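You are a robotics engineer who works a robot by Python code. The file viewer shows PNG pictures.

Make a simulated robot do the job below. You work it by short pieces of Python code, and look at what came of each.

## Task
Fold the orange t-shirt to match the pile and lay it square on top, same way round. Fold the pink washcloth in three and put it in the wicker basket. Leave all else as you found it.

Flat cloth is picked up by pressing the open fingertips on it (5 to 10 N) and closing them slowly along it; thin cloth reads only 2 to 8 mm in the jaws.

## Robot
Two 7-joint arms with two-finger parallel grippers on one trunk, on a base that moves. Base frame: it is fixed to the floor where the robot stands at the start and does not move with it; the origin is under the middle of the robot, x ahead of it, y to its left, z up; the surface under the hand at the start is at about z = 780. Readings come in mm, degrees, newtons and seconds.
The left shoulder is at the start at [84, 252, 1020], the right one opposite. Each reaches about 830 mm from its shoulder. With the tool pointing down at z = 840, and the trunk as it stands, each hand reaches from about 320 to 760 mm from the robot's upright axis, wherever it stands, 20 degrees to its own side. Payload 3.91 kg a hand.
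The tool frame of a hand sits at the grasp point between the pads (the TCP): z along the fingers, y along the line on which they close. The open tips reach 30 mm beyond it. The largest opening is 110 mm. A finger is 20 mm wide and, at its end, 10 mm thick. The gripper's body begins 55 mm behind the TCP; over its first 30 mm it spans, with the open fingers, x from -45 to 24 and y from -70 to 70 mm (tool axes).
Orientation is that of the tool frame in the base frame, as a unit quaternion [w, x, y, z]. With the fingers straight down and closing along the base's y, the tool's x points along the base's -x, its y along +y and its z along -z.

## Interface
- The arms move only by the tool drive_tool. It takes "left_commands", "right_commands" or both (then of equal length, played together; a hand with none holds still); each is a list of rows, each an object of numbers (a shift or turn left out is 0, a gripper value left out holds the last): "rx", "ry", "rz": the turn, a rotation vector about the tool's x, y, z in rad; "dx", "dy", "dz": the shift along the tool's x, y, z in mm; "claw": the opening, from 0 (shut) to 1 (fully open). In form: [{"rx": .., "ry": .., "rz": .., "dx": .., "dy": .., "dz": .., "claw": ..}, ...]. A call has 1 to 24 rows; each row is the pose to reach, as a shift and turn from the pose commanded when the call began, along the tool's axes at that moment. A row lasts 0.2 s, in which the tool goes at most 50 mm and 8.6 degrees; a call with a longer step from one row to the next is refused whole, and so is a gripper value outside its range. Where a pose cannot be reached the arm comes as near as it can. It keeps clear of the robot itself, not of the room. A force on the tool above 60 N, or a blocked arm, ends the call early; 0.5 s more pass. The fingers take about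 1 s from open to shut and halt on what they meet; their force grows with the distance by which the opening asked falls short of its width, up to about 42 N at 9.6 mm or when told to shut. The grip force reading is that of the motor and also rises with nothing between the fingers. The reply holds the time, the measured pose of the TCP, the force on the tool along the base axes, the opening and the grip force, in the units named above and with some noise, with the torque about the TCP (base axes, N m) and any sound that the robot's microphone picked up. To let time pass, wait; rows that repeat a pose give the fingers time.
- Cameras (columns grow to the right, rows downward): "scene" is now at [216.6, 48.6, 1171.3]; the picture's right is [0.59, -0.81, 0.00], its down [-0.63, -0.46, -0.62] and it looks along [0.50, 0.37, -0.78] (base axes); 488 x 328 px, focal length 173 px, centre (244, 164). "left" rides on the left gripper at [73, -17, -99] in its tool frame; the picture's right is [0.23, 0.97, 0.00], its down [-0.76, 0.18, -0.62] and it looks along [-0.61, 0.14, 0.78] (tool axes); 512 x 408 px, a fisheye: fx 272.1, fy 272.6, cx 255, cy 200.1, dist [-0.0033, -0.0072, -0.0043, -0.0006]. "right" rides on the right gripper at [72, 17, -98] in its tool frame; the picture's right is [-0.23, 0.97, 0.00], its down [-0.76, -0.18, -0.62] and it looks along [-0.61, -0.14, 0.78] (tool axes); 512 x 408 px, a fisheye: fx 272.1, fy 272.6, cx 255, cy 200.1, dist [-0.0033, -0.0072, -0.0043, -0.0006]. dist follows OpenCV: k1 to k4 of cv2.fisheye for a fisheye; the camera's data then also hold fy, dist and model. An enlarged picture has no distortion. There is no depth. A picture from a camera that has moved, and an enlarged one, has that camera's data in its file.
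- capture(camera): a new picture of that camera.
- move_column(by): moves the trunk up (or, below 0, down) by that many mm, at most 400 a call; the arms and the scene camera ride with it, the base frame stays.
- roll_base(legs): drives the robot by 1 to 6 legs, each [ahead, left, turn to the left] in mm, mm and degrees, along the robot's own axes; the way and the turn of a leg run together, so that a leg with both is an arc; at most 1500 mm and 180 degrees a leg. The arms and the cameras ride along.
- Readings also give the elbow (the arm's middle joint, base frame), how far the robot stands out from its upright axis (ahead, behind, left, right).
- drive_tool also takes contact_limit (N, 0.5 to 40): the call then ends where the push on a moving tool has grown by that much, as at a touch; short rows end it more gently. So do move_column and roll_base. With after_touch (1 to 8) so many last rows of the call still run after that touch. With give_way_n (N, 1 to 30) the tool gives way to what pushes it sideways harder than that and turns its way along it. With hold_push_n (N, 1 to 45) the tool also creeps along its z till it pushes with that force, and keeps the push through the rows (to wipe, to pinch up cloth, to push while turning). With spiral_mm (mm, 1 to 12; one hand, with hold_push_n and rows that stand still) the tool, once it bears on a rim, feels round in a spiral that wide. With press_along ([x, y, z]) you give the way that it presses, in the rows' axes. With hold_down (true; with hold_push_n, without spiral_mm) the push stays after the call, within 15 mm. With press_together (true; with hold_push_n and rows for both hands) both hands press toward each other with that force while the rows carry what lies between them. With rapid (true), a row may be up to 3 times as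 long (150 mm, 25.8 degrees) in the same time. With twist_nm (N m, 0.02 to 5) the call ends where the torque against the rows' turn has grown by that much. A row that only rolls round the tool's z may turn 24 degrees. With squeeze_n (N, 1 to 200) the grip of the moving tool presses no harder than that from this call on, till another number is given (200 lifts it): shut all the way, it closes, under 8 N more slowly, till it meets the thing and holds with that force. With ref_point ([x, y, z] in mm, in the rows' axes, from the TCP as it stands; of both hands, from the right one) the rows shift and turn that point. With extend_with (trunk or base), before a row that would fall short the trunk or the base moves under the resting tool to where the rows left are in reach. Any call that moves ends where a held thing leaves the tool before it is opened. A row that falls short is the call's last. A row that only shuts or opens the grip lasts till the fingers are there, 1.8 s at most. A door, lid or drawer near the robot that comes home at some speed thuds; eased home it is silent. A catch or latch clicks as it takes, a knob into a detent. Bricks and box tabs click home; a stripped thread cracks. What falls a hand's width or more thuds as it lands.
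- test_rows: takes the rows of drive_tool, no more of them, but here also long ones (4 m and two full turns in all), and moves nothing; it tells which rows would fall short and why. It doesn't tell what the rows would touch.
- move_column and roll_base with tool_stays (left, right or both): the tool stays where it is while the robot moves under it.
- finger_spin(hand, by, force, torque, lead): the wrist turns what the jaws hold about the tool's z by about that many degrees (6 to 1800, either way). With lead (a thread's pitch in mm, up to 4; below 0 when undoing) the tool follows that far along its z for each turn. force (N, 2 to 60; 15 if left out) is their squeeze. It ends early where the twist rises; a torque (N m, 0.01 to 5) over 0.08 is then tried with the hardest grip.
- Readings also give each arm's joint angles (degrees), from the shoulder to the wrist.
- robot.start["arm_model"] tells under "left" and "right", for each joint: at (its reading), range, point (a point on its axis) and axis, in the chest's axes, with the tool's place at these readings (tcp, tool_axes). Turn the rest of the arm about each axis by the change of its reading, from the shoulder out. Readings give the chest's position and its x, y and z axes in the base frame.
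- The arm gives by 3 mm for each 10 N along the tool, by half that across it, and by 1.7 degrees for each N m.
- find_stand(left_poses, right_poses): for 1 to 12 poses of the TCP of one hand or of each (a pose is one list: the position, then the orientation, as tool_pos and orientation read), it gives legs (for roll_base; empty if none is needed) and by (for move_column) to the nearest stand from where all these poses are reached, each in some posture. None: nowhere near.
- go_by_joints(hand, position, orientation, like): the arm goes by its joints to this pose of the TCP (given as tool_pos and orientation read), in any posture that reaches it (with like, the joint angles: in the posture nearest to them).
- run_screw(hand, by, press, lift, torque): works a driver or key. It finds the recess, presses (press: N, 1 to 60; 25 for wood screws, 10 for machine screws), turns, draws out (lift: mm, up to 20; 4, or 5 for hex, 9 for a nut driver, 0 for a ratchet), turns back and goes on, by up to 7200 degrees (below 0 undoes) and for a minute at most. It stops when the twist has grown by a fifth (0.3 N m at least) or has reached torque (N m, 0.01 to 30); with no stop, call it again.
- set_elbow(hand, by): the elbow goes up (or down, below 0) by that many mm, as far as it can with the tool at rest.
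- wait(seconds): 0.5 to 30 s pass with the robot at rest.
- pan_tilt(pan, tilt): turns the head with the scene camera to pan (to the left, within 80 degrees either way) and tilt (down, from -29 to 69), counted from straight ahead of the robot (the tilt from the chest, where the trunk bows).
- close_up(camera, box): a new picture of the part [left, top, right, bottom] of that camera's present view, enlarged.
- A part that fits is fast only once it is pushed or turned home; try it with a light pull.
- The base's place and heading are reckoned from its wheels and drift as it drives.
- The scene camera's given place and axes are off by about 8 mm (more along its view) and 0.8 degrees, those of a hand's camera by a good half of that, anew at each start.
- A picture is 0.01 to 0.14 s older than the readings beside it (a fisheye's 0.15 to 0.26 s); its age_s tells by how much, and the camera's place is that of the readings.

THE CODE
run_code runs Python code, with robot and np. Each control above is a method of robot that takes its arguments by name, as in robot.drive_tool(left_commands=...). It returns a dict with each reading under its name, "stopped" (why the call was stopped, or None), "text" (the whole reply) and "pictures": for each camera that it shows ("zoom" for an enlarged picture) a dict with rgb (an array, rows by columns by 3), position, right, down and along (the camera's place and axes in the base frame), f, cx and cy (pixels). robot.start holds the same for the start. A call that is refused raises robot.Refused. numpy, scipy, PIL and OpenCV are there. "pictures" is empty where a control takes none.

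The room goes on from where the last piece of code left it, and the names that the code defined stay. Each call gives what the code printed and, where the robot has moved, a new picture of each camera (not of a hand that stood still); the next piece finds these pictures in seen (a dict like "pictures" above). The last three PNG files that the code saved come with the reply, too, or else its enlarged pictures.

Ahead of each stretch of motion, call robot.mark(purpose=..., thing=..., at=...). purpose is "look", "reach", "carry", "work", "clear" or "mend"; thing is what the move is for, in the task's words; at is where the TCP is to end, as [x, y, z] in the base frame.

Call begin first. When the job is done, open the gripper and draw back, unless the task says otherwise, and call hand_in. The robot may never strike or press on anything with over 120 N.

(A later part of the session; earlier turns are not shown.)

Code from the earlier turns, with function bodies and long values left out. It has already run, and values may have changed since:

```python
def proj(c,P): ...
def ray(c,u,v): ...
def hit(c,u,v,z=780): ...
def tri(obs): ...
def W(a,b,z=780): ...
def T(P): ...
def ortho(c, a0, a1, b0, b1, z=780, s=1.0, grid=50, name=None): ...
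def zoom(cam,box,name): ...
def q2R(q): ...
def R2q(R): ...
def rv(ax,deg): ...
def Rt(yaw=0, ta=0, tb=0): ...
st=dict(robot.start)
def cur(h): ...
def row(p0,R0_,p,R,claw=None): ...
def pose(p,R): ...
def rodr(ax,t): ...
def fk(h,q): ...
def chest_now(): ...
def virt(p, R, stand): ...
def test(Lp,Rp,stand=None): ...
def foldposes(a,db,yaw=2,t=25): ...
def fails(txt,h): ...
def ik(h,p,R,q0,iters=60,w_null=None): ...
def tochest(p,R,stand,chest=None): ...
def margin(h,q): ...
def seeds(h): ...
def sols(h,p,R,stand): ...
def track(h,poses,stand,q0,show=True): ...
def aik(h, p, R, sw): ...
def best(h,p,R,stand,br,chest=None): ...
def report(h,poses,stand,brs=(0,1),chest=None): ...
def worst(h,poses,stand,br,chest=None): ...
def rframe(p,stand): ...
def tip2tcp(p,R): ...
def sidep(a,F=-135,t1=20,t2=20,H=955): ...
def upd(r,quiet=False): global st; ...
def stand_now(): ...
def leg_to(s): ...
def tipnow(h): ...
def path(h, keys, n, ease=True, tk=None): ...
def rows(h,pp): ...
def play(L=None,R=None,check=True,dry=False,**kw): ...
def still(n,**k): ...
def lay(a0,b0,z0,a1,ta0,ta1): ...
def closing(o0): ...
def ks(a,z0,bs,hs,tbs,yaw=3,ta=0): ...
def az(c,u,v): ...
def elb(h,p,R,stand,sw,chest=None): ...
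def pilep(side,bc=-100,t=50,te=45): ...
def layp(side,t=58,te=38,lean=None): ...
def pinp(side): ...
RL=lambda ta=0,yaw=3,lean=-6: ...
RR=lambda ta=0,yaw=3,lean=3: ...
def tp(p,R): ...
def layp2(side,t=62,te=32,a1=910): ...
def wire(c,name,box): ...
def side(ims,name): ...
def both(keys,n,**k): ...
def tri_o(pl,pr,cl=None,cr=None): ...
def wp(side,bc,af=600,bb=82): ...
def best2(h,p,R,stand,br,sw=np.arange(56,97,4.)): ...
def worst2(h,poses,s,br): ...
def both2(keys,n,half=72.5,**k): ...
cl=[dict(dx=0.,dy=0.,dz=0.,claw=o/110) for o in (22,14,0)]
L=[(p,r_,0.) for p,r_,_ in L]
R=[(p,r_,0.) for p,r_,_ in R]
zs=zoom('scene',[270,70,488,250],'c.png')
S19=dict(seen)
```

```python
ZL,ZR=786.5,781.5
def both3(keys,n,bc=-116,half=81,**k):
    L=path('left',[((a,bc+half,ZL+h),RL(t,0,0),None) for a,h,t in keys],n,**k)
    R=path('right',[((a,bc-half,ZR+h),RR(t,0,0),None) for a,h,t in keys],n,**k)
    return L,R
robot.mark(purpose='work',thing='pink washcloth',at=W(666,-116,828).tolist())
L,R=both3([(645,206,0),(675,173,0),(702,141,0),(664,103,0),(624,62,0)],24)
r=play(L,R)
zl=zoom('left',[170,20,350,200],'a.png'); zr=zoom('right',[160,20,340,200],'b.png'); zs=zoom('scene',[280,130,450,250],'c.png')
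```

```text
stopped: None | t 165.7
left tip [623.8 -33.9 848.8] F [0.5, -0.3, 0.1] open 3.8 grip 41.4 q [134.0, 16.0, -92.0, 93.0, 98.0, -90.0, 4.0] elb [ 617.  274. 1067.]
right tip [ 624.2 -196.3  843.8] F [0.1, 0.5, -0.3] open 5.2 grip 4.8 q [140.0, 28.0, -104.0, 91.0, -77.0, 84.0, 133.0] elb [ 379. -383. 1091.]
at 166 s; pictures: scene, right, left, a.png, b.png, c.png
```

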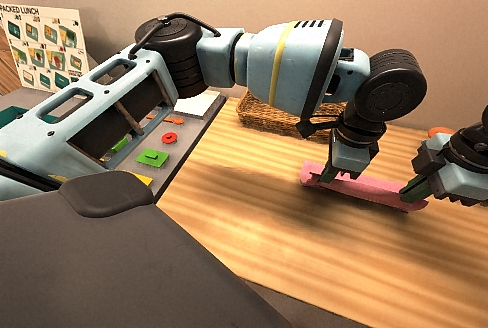

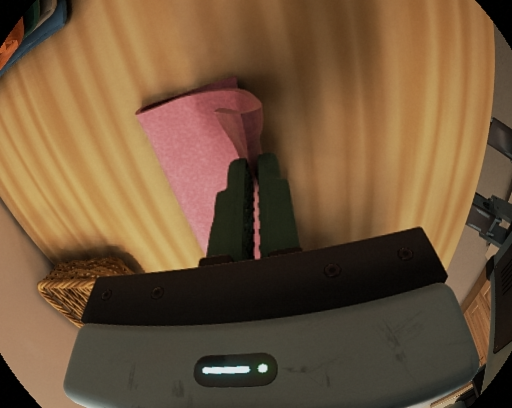

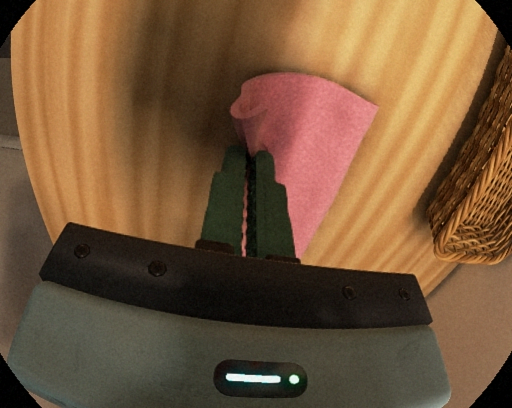

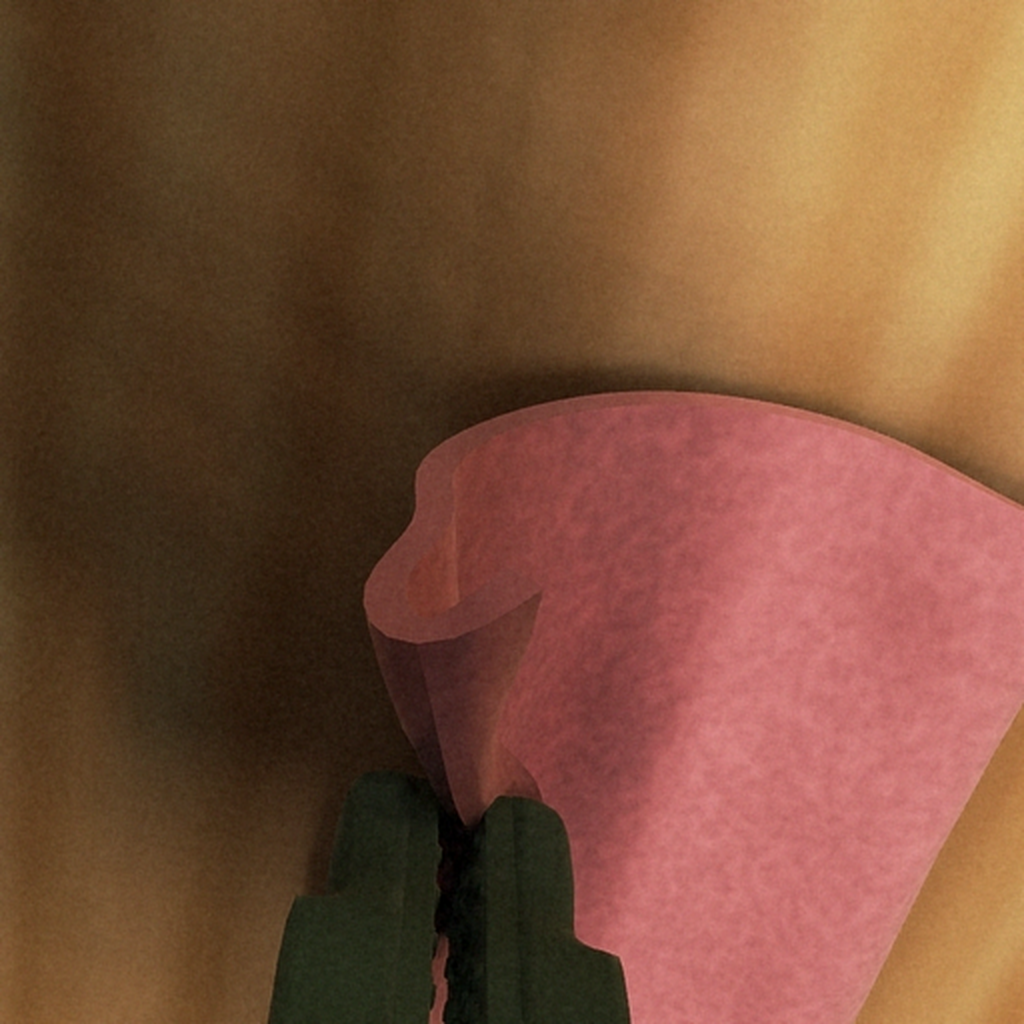

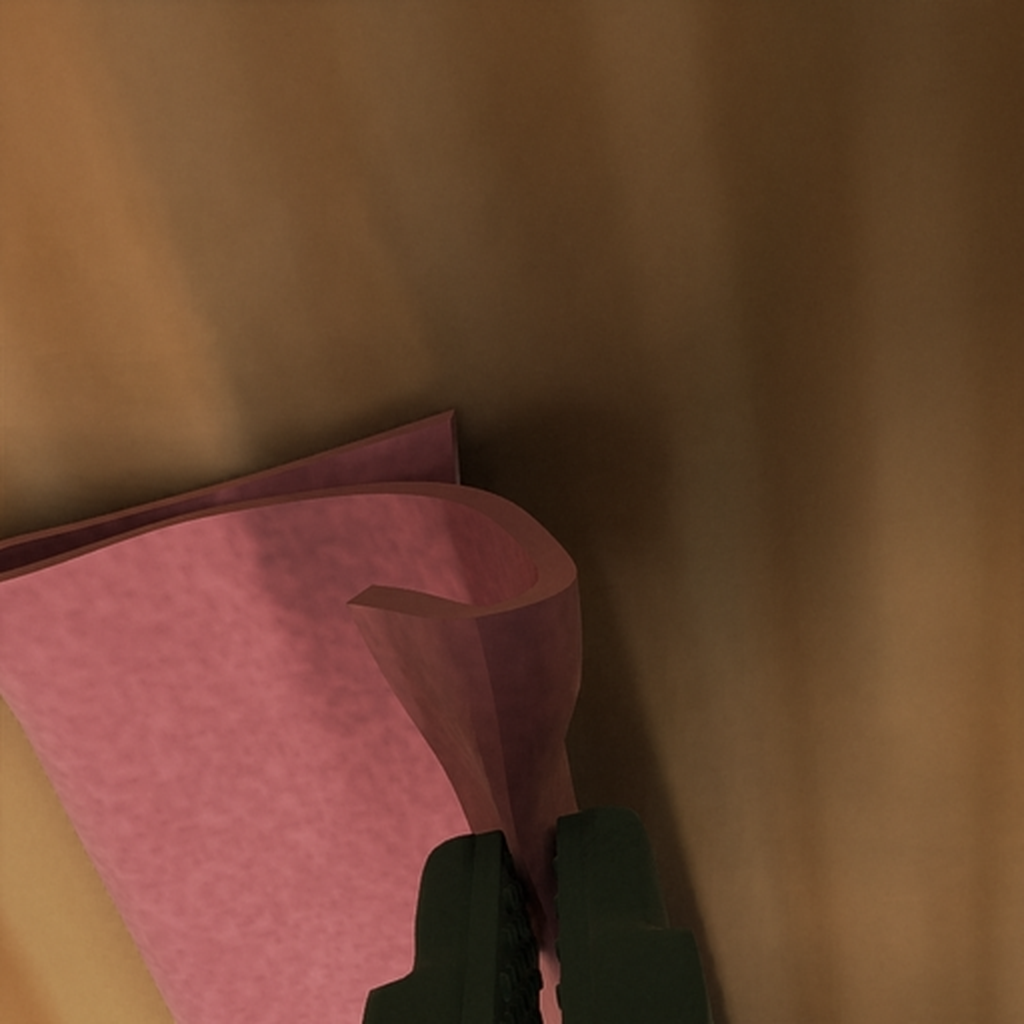

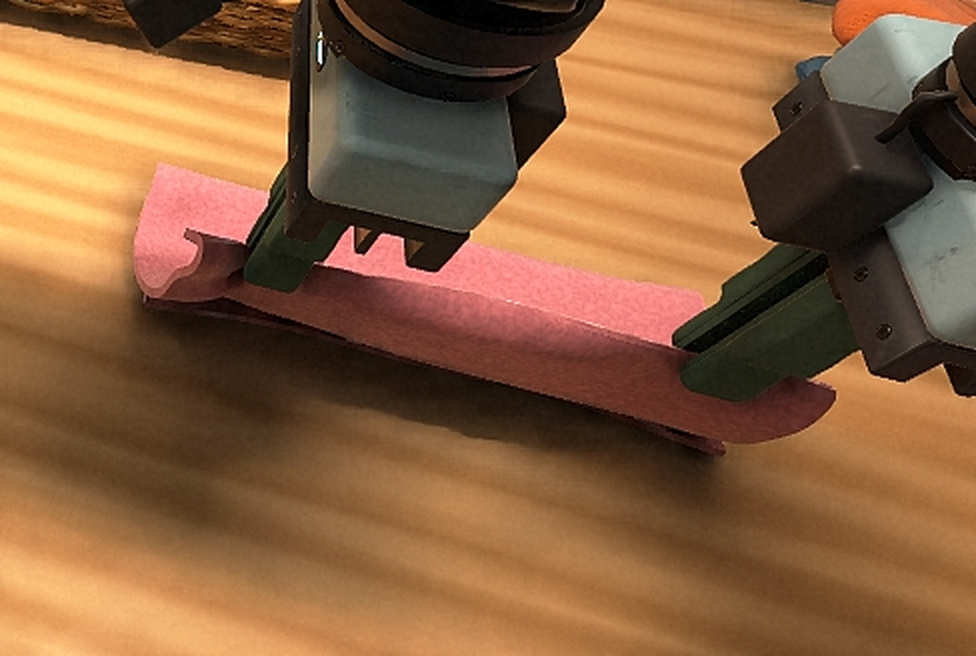

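```python
S20=dict(seen)
print('fold L',T(hit(S20['left'],378,105,794)).round()+[5,0,0],'fold R',T(hit(S20['right'],136,112,789)).round()-[3.5,0,0],'edge R',T(hit(zr,455/2,410/2,784)).round()-[3.5,0,0])
for n,uv,z in [('foldL',(158,163),790),('foldR',(702,294),790),('edgeL',(143,302),783),('edgeR',(724,455),783),('edgeM',(430,362),783),('foldM',(500,250),792)]: print(n,T(hit(zs,uv[0]/2,uv[1]/2,z)).round())
```

```text
fold L [713.   5. 794.] fold R [ 705.5 -229.   789. ] edge R [ 626.5 -232.   784. ]
foldL [709.  15. 790.]
foldR [ 708. -236.  790.]
edgeL [625.  11. 783.]
edgeR [ 627. -233.  783.]
edgeM [ 634. -117.  783.]
foldM [ 703. -148.  792.]
at 166 s; pictures: none, as the robot has not moved
```

```python
L,R=both3([(638,47,-4),(658,28,-12),(672,16,-18)],9)
r=play(L,R)
zl=zoom('left',[140,20,340,220],'a.png'); zr=zoom('right',[170,20,370,220],'b.png'); zs=zoom('scene',[280,130,450,250],'c.png')
```

```text
stopped: None | t 168.5
left tip [671.6 -36.3 804.4] F [0.7, -0.7, 3.1] open 3.8 grip 41.6 q [124.0, 12.0, -90.0, 66.0, 107.0, -95.0, -17.0] elb [ 616.  248. 1015.]
right tip [ 672.7 -197.3  797.5] F [-0.7, 0.4, 0.1] open 5.5 grip 4.5 q [130.0, 8.0, -105.0, 49.0, -70.0, 99.0, 112.0] elb [ 445. -285. 1040.]
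at 169 s; pictures: scene, right, left, a.png, b.png, c.png
```

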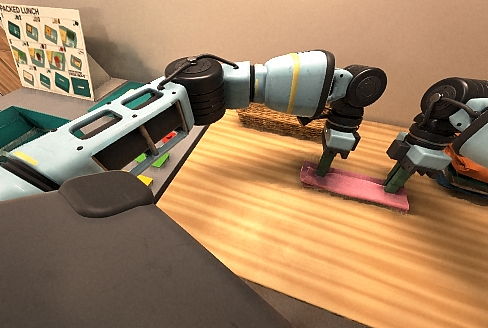

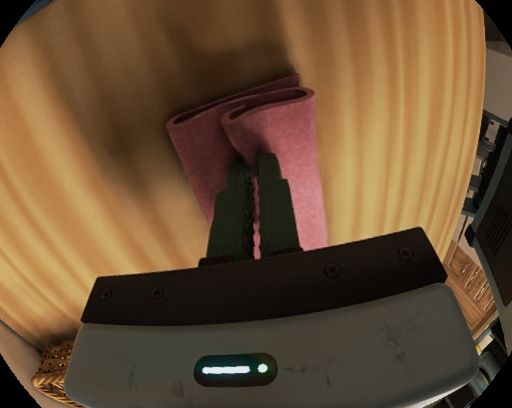

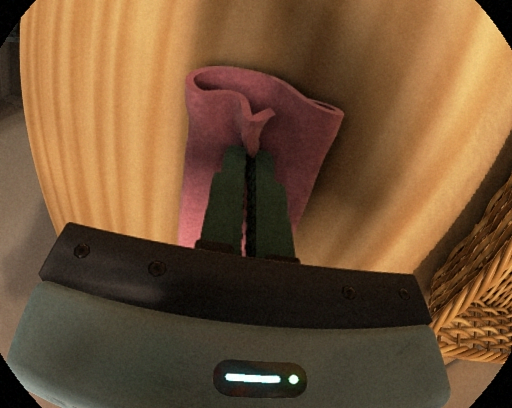

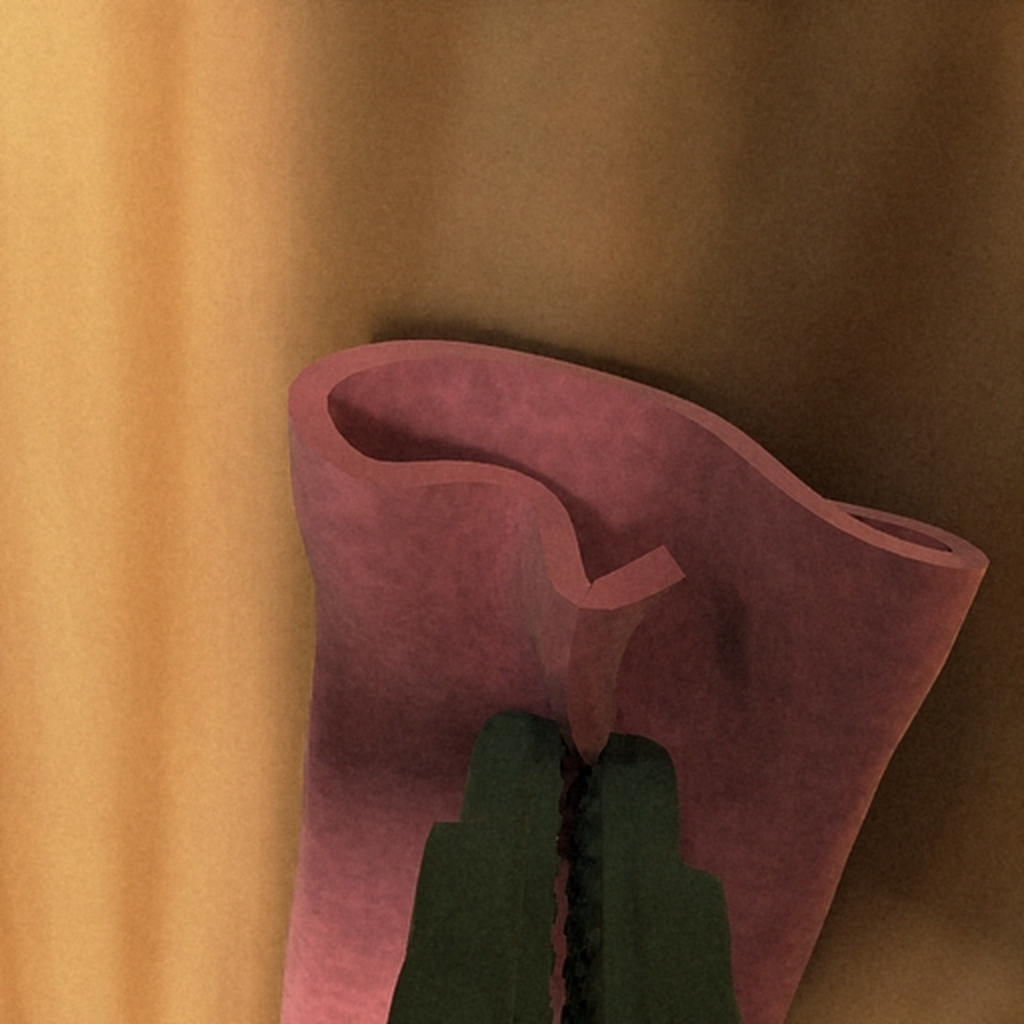

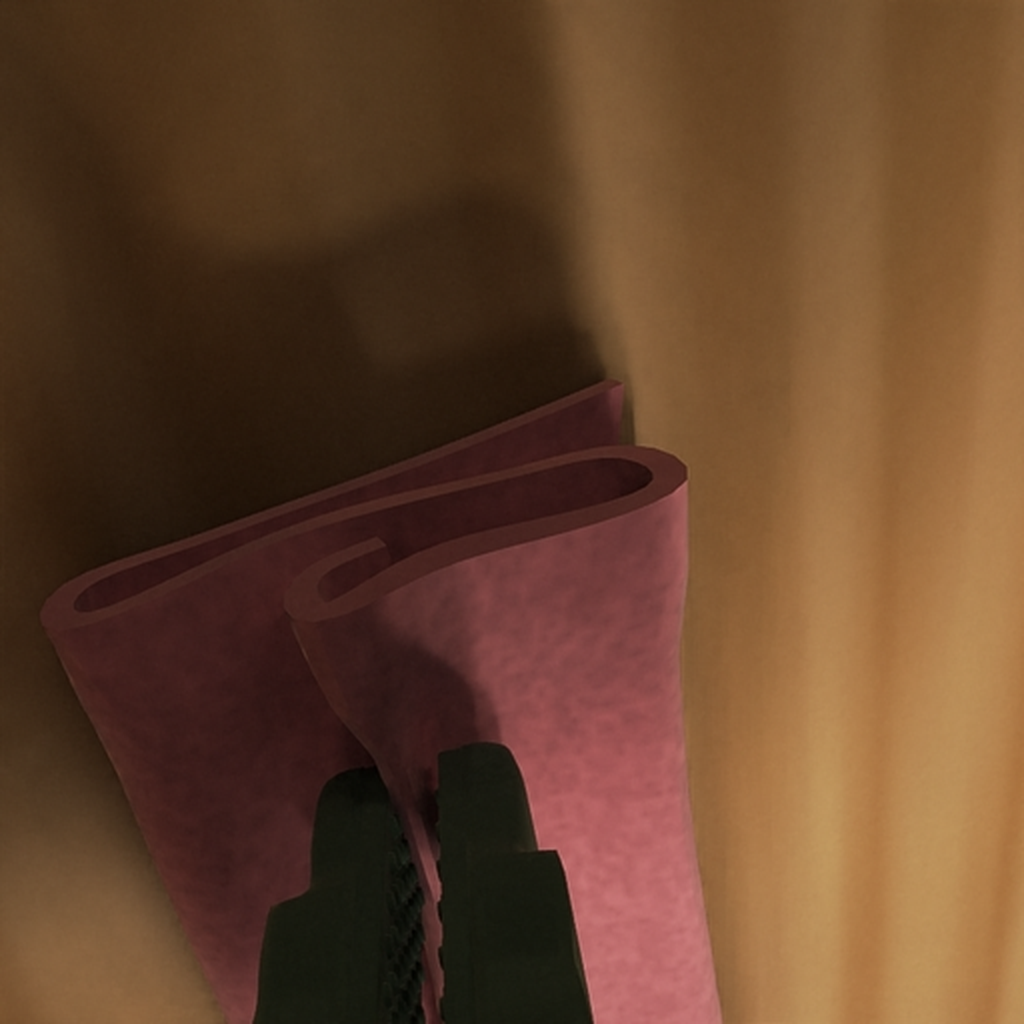

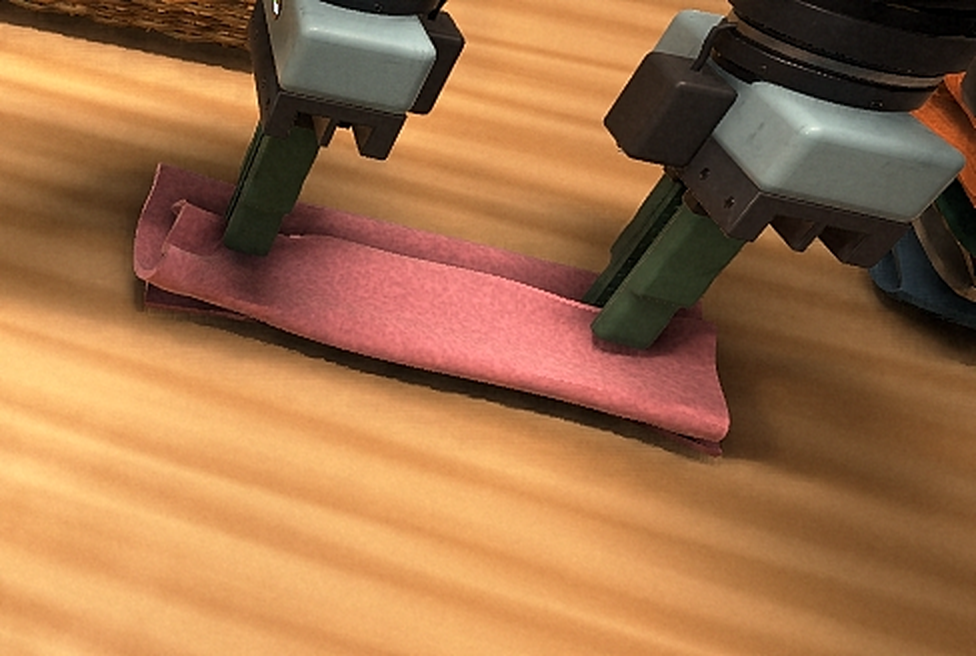

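```python
robot.mark(purpose='clear',thing='pink washcloth',at=W(672,-116,865).tolist())
L,R=both3([(671,24,-20)],2,ease=False)
L+=[(L[-1][0],L[-1][1],34/110)]; R+=[(R[-1][0],R[-1][1],34/110)]
r=play(L,R)
L=path('left',[((677,-33,ZL+46),RL(-14,0,0),40),((668,-30,ZL+55),RL(0,0,0),50)],7)
R=path('right',[((677,-198,ZR+46),RR(-14,0,0),40),((668,-200,ZR+55),RR(0,0,0),50)],7)
r=play(L,R)
zl=zoom('left',[140,20,340,220],'a.png'); zr=zoom('right',[170,20,370,220],'b.png'); zs=zoom('scene',[280,130,450,250],'c.png')
```

```text
stopped: None | t 174.0
left tip [671.3 -34.3 809. ] F [-0.3, -0.2, 0.1] open 33.8 grip 0.0 q [125.0, 11.0, -91.0, 64.0, 110.0, -96.0, -18.0] elb [ 616.  244. 1020.]
right tip [ 670.7 -197.7  805.2] F [-0.1, 0.4, -0.5] open 34.2 grip 0.0 q [130.0, 6.0, -105.0, 45.0, -69.0, 102.0, 110.0] elb [ 449. -275. 1040.]
stopped: None | t 175.9
left tip [667.7 -30.1 841.1] F [0.4, -0.1, -0.3] open 49.8 grip 0.1 q [132.0, 17.0, -93.0, 85.0, 97.0, -89.0, -4.0] elb [ 619.  276. 1059.]
right tip [ 668.3 -199.3  836.1] F [0.3, 0.1, 0.0] open 49.5 grip 0.1 q [138.0, 22.0, -105.0, 78.0, -76.0, 83.0, 126.0] elb [ 402. -355. 1085.]
at 176 s; pictures: scene, right, left, a.png, b.png, c.png
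```

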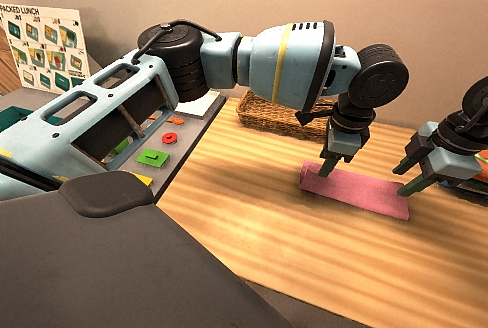

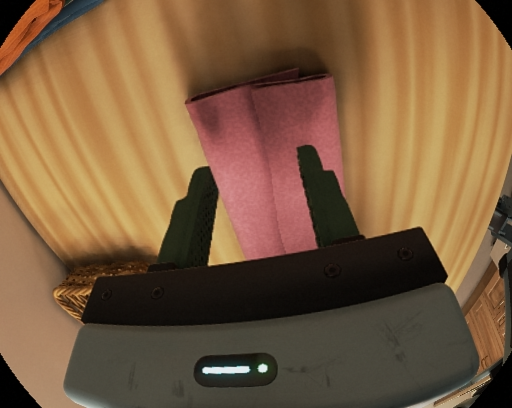

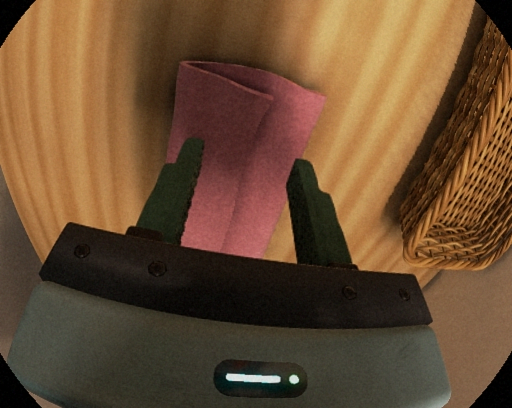

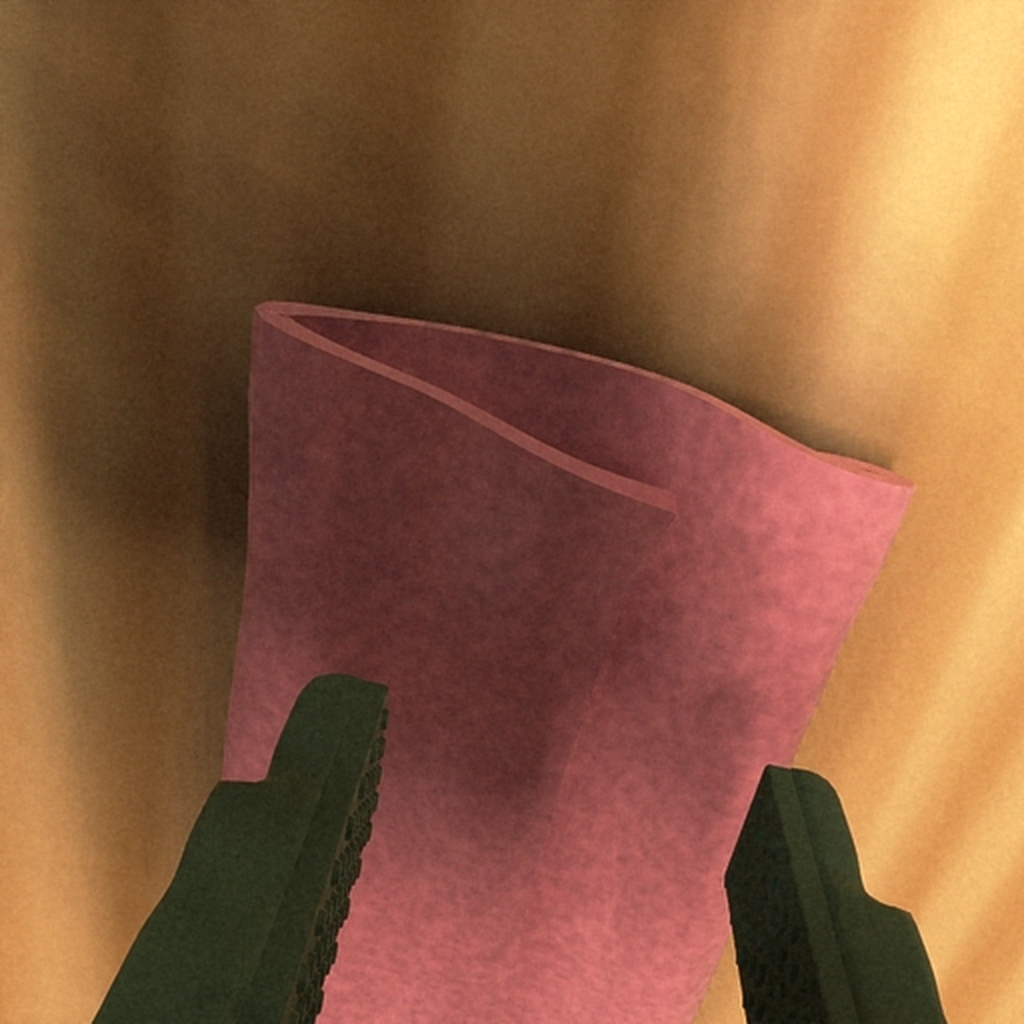

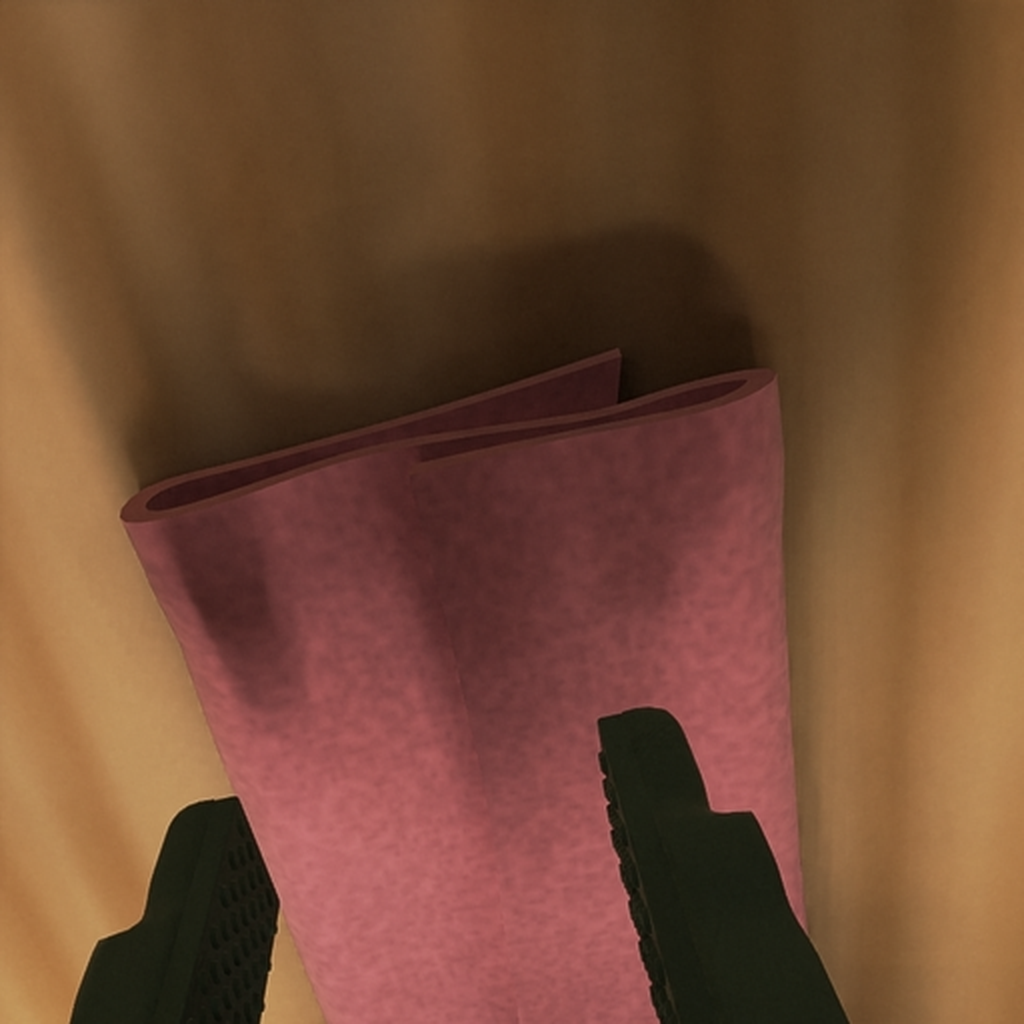

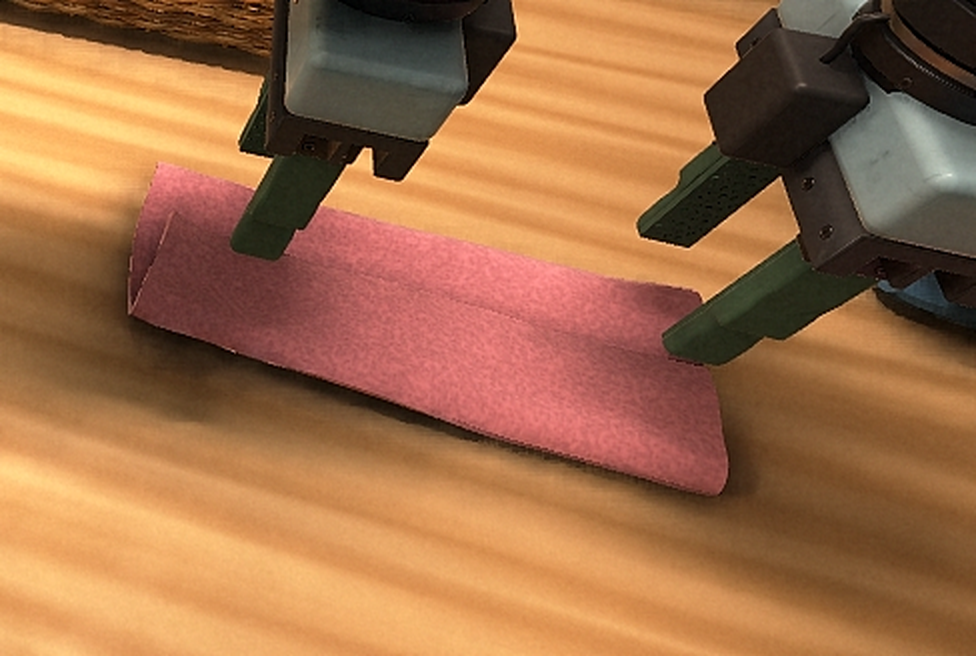

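```python
S21=dict(seen)
for n,(u,v,z) in dict(near=(258,308,797),top=(676,505,798),far=(912,486,794)).items(): print('L',n,(T(hit(zl,u/2,v/2,z))+[5,0,0]).round())
for n,(u,v,z) in dict(near=(776,376,791),top=(415,462,792),far=(121,516,789),bot=(620,351,784)).items(): print('R',n,(T(hit(zr,u/2,v/2,z))-[3.5,0,0]).round())
ortho(zs,560,760,-280,50,z=790,s=2.8,grid=20,name='a.png')
```

```text
L near [616.   6. 797.]
L top [679.  -7. 798.]
L far [714.   3. 794.]
R near [ 609. -226.  791.]
R top [ 661. -226.  792.]
R far [ 708. -228.  789.]
R bot [ 629. -232.  784.]
at 176 s; pictures: a.png
```

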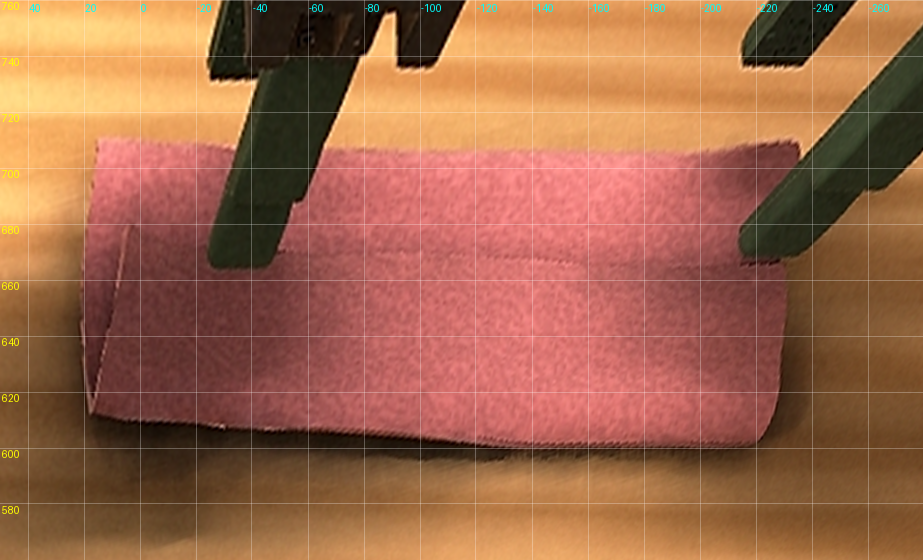

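```python
robot.mark(purpose='mend',thing='pink washcloth',at=W(697,-116,818).tolist())
L=path('left',[((692,-33,815),RL(0,-1,0),32),((699,-34,798),RL(0,-2,0),30)],6)
R=path('right',[((688,-195,810),RR(0,0,0),32),((694,-193,793),RR(0,0,0),30)],6)
r=play(L,R)
r=upd(robot.drive_tool(left_commands=still(6),right_commands=still(6),hold_push_n=6))
zl=zoom('left',[180,70,320,210],'a.png'); zr=zoom('right',[180,70,320,210],'b.png')
```

```text
stopped: None | t 177.7
left tip [699.3 -33.6 798. ] F [-0.2, 0.1, 0.6] open 31.5 grip 0.1 q [128.0, 14.0, -96.0, 77.0, 94.0, -86.0, -12.0] elb [ 619.  263. 1036.]
right tip [ 693.6 -193.4  793.4] F [0.0, 0.1, -0.2] open 28.8 grip 0.0 q [133.0, 17.0, -106.0, 70.0, -78.0, 80.0, 122.0] elb [ 421. -333. 1058.]
stopped: None | t 179.3
left tip [699.2 -33.5 793.6] F [1.0, 0.5, 5.6] open 31.5 grip 0.1 q [128.0, 14.0, -96.0, 77.0, 94.0, -86.0, -12.0] elb [ 619.  263. 1033.]
right tip [ 694.2 -193.3  786.4] F [0.3, -0.1, 6.4] open 28.8 grip 0.0 q [132.0, 17.0, -106.0, 69.0, -78.0, 80.0, 122.0] elb [ 422. -331. 1054.]
at 179 s; pictures: scene, right, left, a.png, b.png
```

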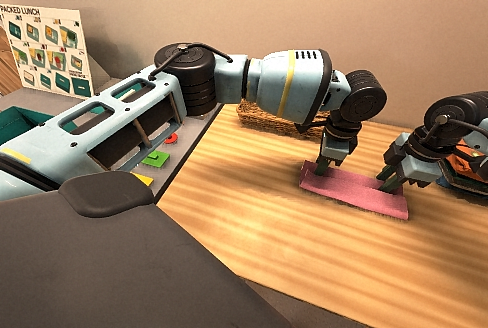

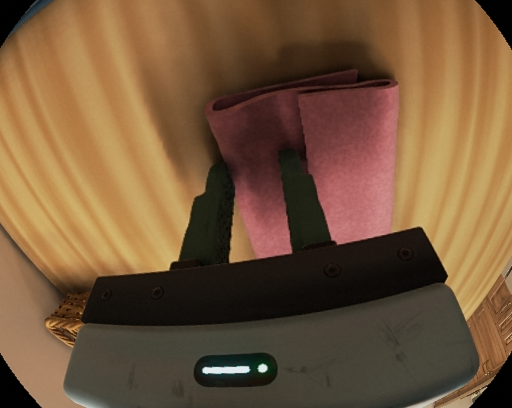

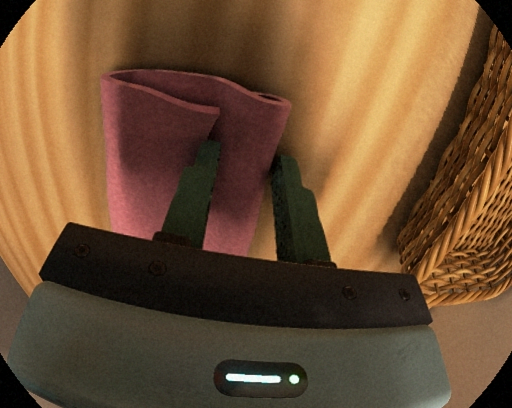

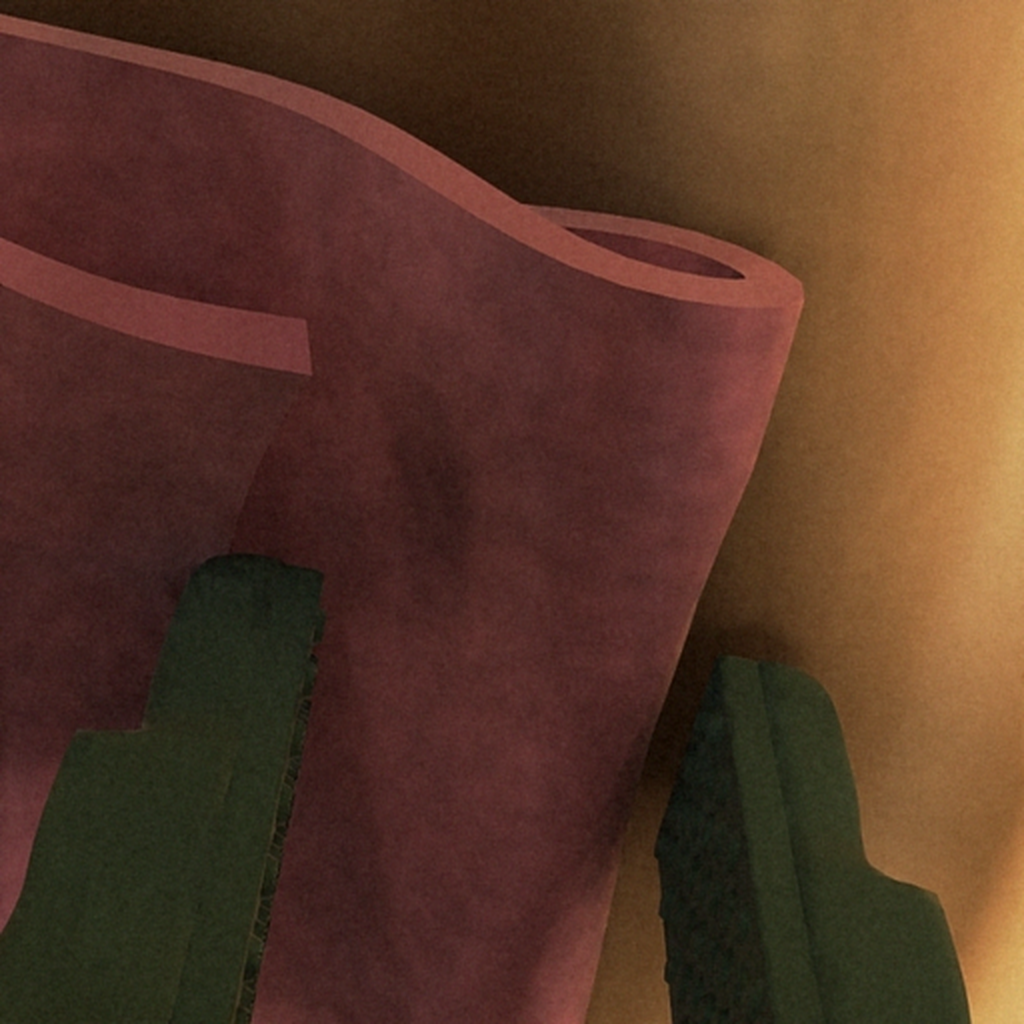

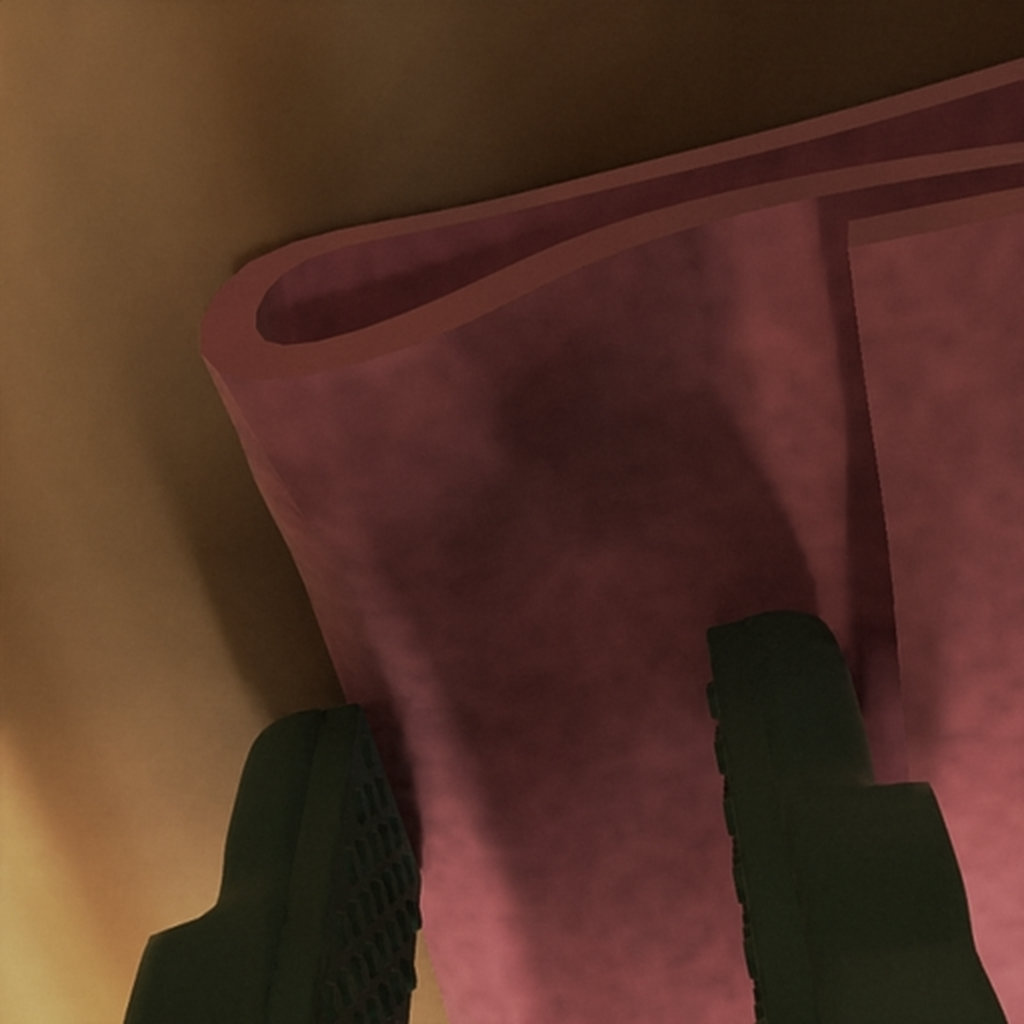

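```python
print(st['clock'], tipnow('left').round(1), tipnow('right').round(1), st['left_opening'], st['right_opening'])
cl=[dict(dx=0.,dy=0.,dz=0.,claw=o/110) for o in (22,14,0)]
r=upd(robot.drive_tool(left_commands=cl,right_commands=cl,hold_push_n=6))
zl=zoom('left',[180,70,320,210],'a.png'); zr=zoom('right',[180,70,320,210],'b.png')
```

```text
179.3 [699.2 -33.5 793.6] [ 694.2 -193.3  786.4] 31.5 28.8
stopped: None | t 185.4
left tip [697.7 -33.9 793.8] F [-0.7, -1.1, 5.6] open 5.8 grip 8.2 q [127.0, 15.0, -95.0, 77.0, 94.0, -86.0, -12.0] elb [ 619.  264. 1032.]
right tip [ 693.6 -192.5  786.5] F [-1.6, 0.8, 6.2] open 6.0 grip 7.8 q [132.0, 17.0, -106.0, 69.0, -78.0, 80.0, 122.0] elb [ 423. -331. 1054.]
at 185 s; pictures: scene, right, left, a.png, b.png
```

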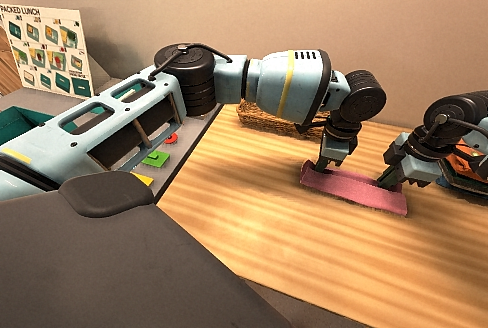

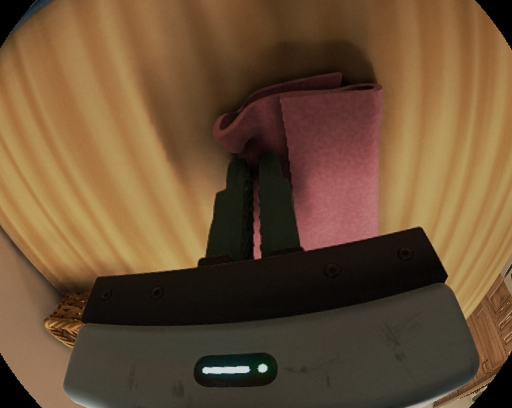

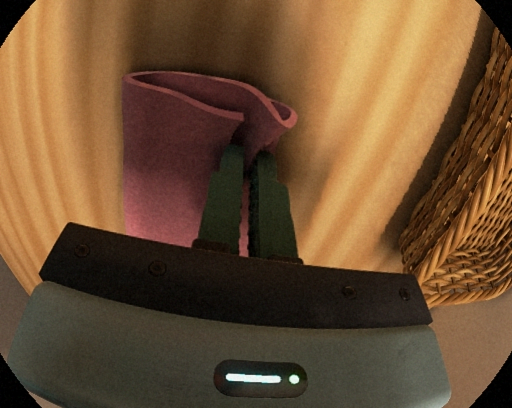

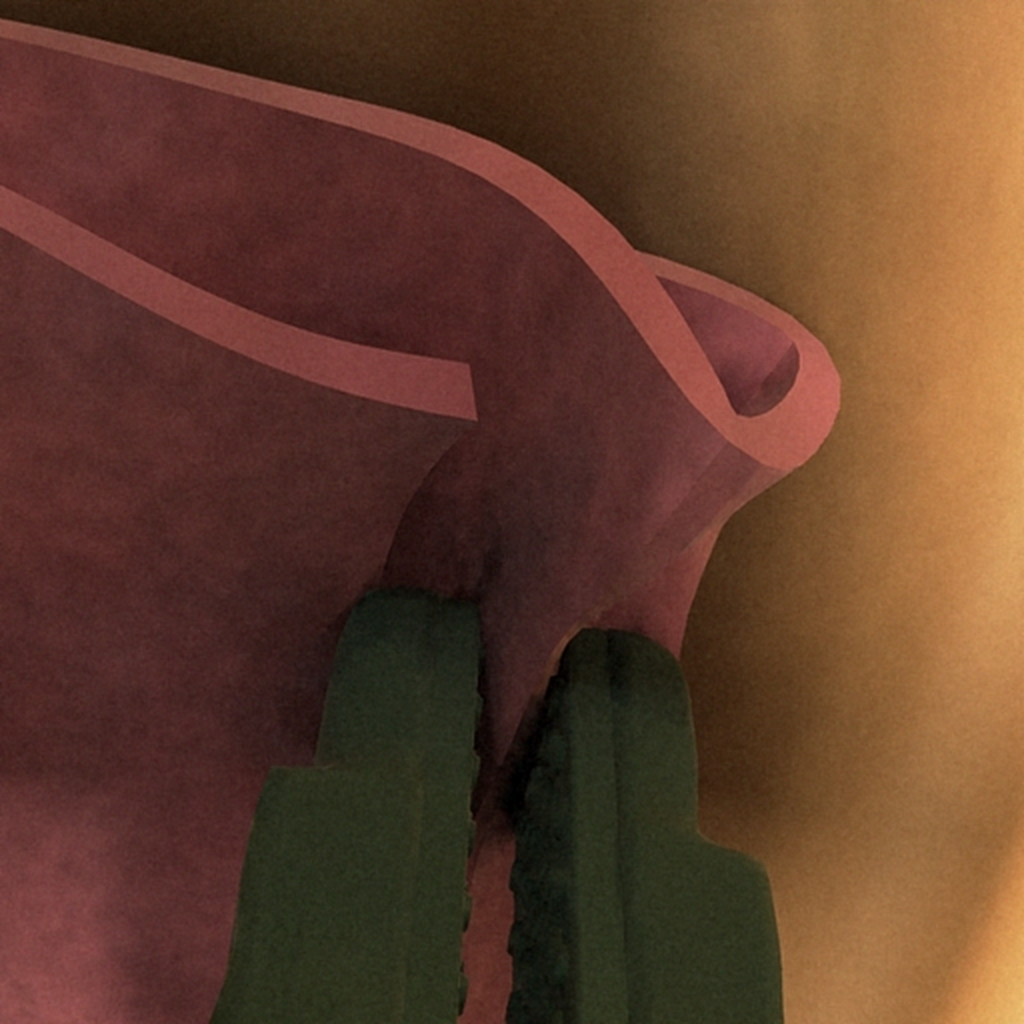

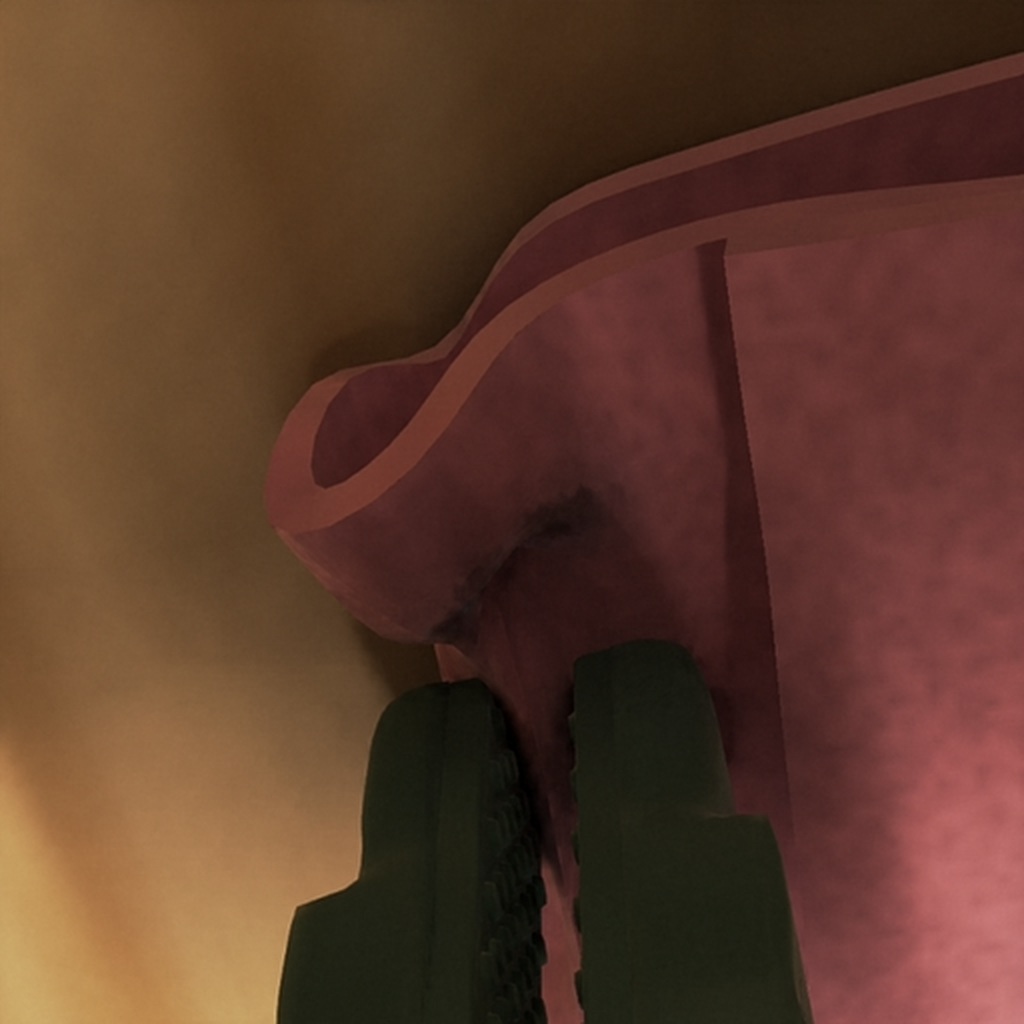

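```python
L=path('left',[((694,-34,818),RL(0,-1,0),0),((668,-34,880),RL(0,0,0),0),((640,-34,ZL+158),RL(0,0,0),0)],13)
R=path('right',[((691,-192.5,812),RR(0,0,0),0),((667,-192.5,875),RR(0,0,0),0),((640,-192.6,ZR+158),RR(0,0,0),0)],13)
L=[(p,r_,0.) for p,r_,_ in L]; R=[(p,r_,0.) for p,r_,_ in R]
r=play(L,R)
zl=zoom('left',[170,20,350,200],'a.png'); zr=zoom('right',[160,20,340,200],'b.png'); zs=zoom('scene',[280,100,488,250],'c.png')
```

```text
stopped: None | t 188.5
left tip [640.4 -34.6 940.5] F [0.3, -0.1, -0.3] open 5.5 grip 7.1 q [140.0, 14.0, -86.0, 85.0, 104.0, -99.0, -0.0] elb [ 608.  266. 1108.]
right tip [ 639.6 -192.4  935.5] F [-0.1, 0.4, -0.6] open 5.5 grip 5.8 q [146.0, 24.0, -99.0, 82.0, -71.0, 93.0, 129.0] elb [ 382. -360. 1131.]
at 190 s; pictures: scene, right, left, a.png, b.png, c.png
```

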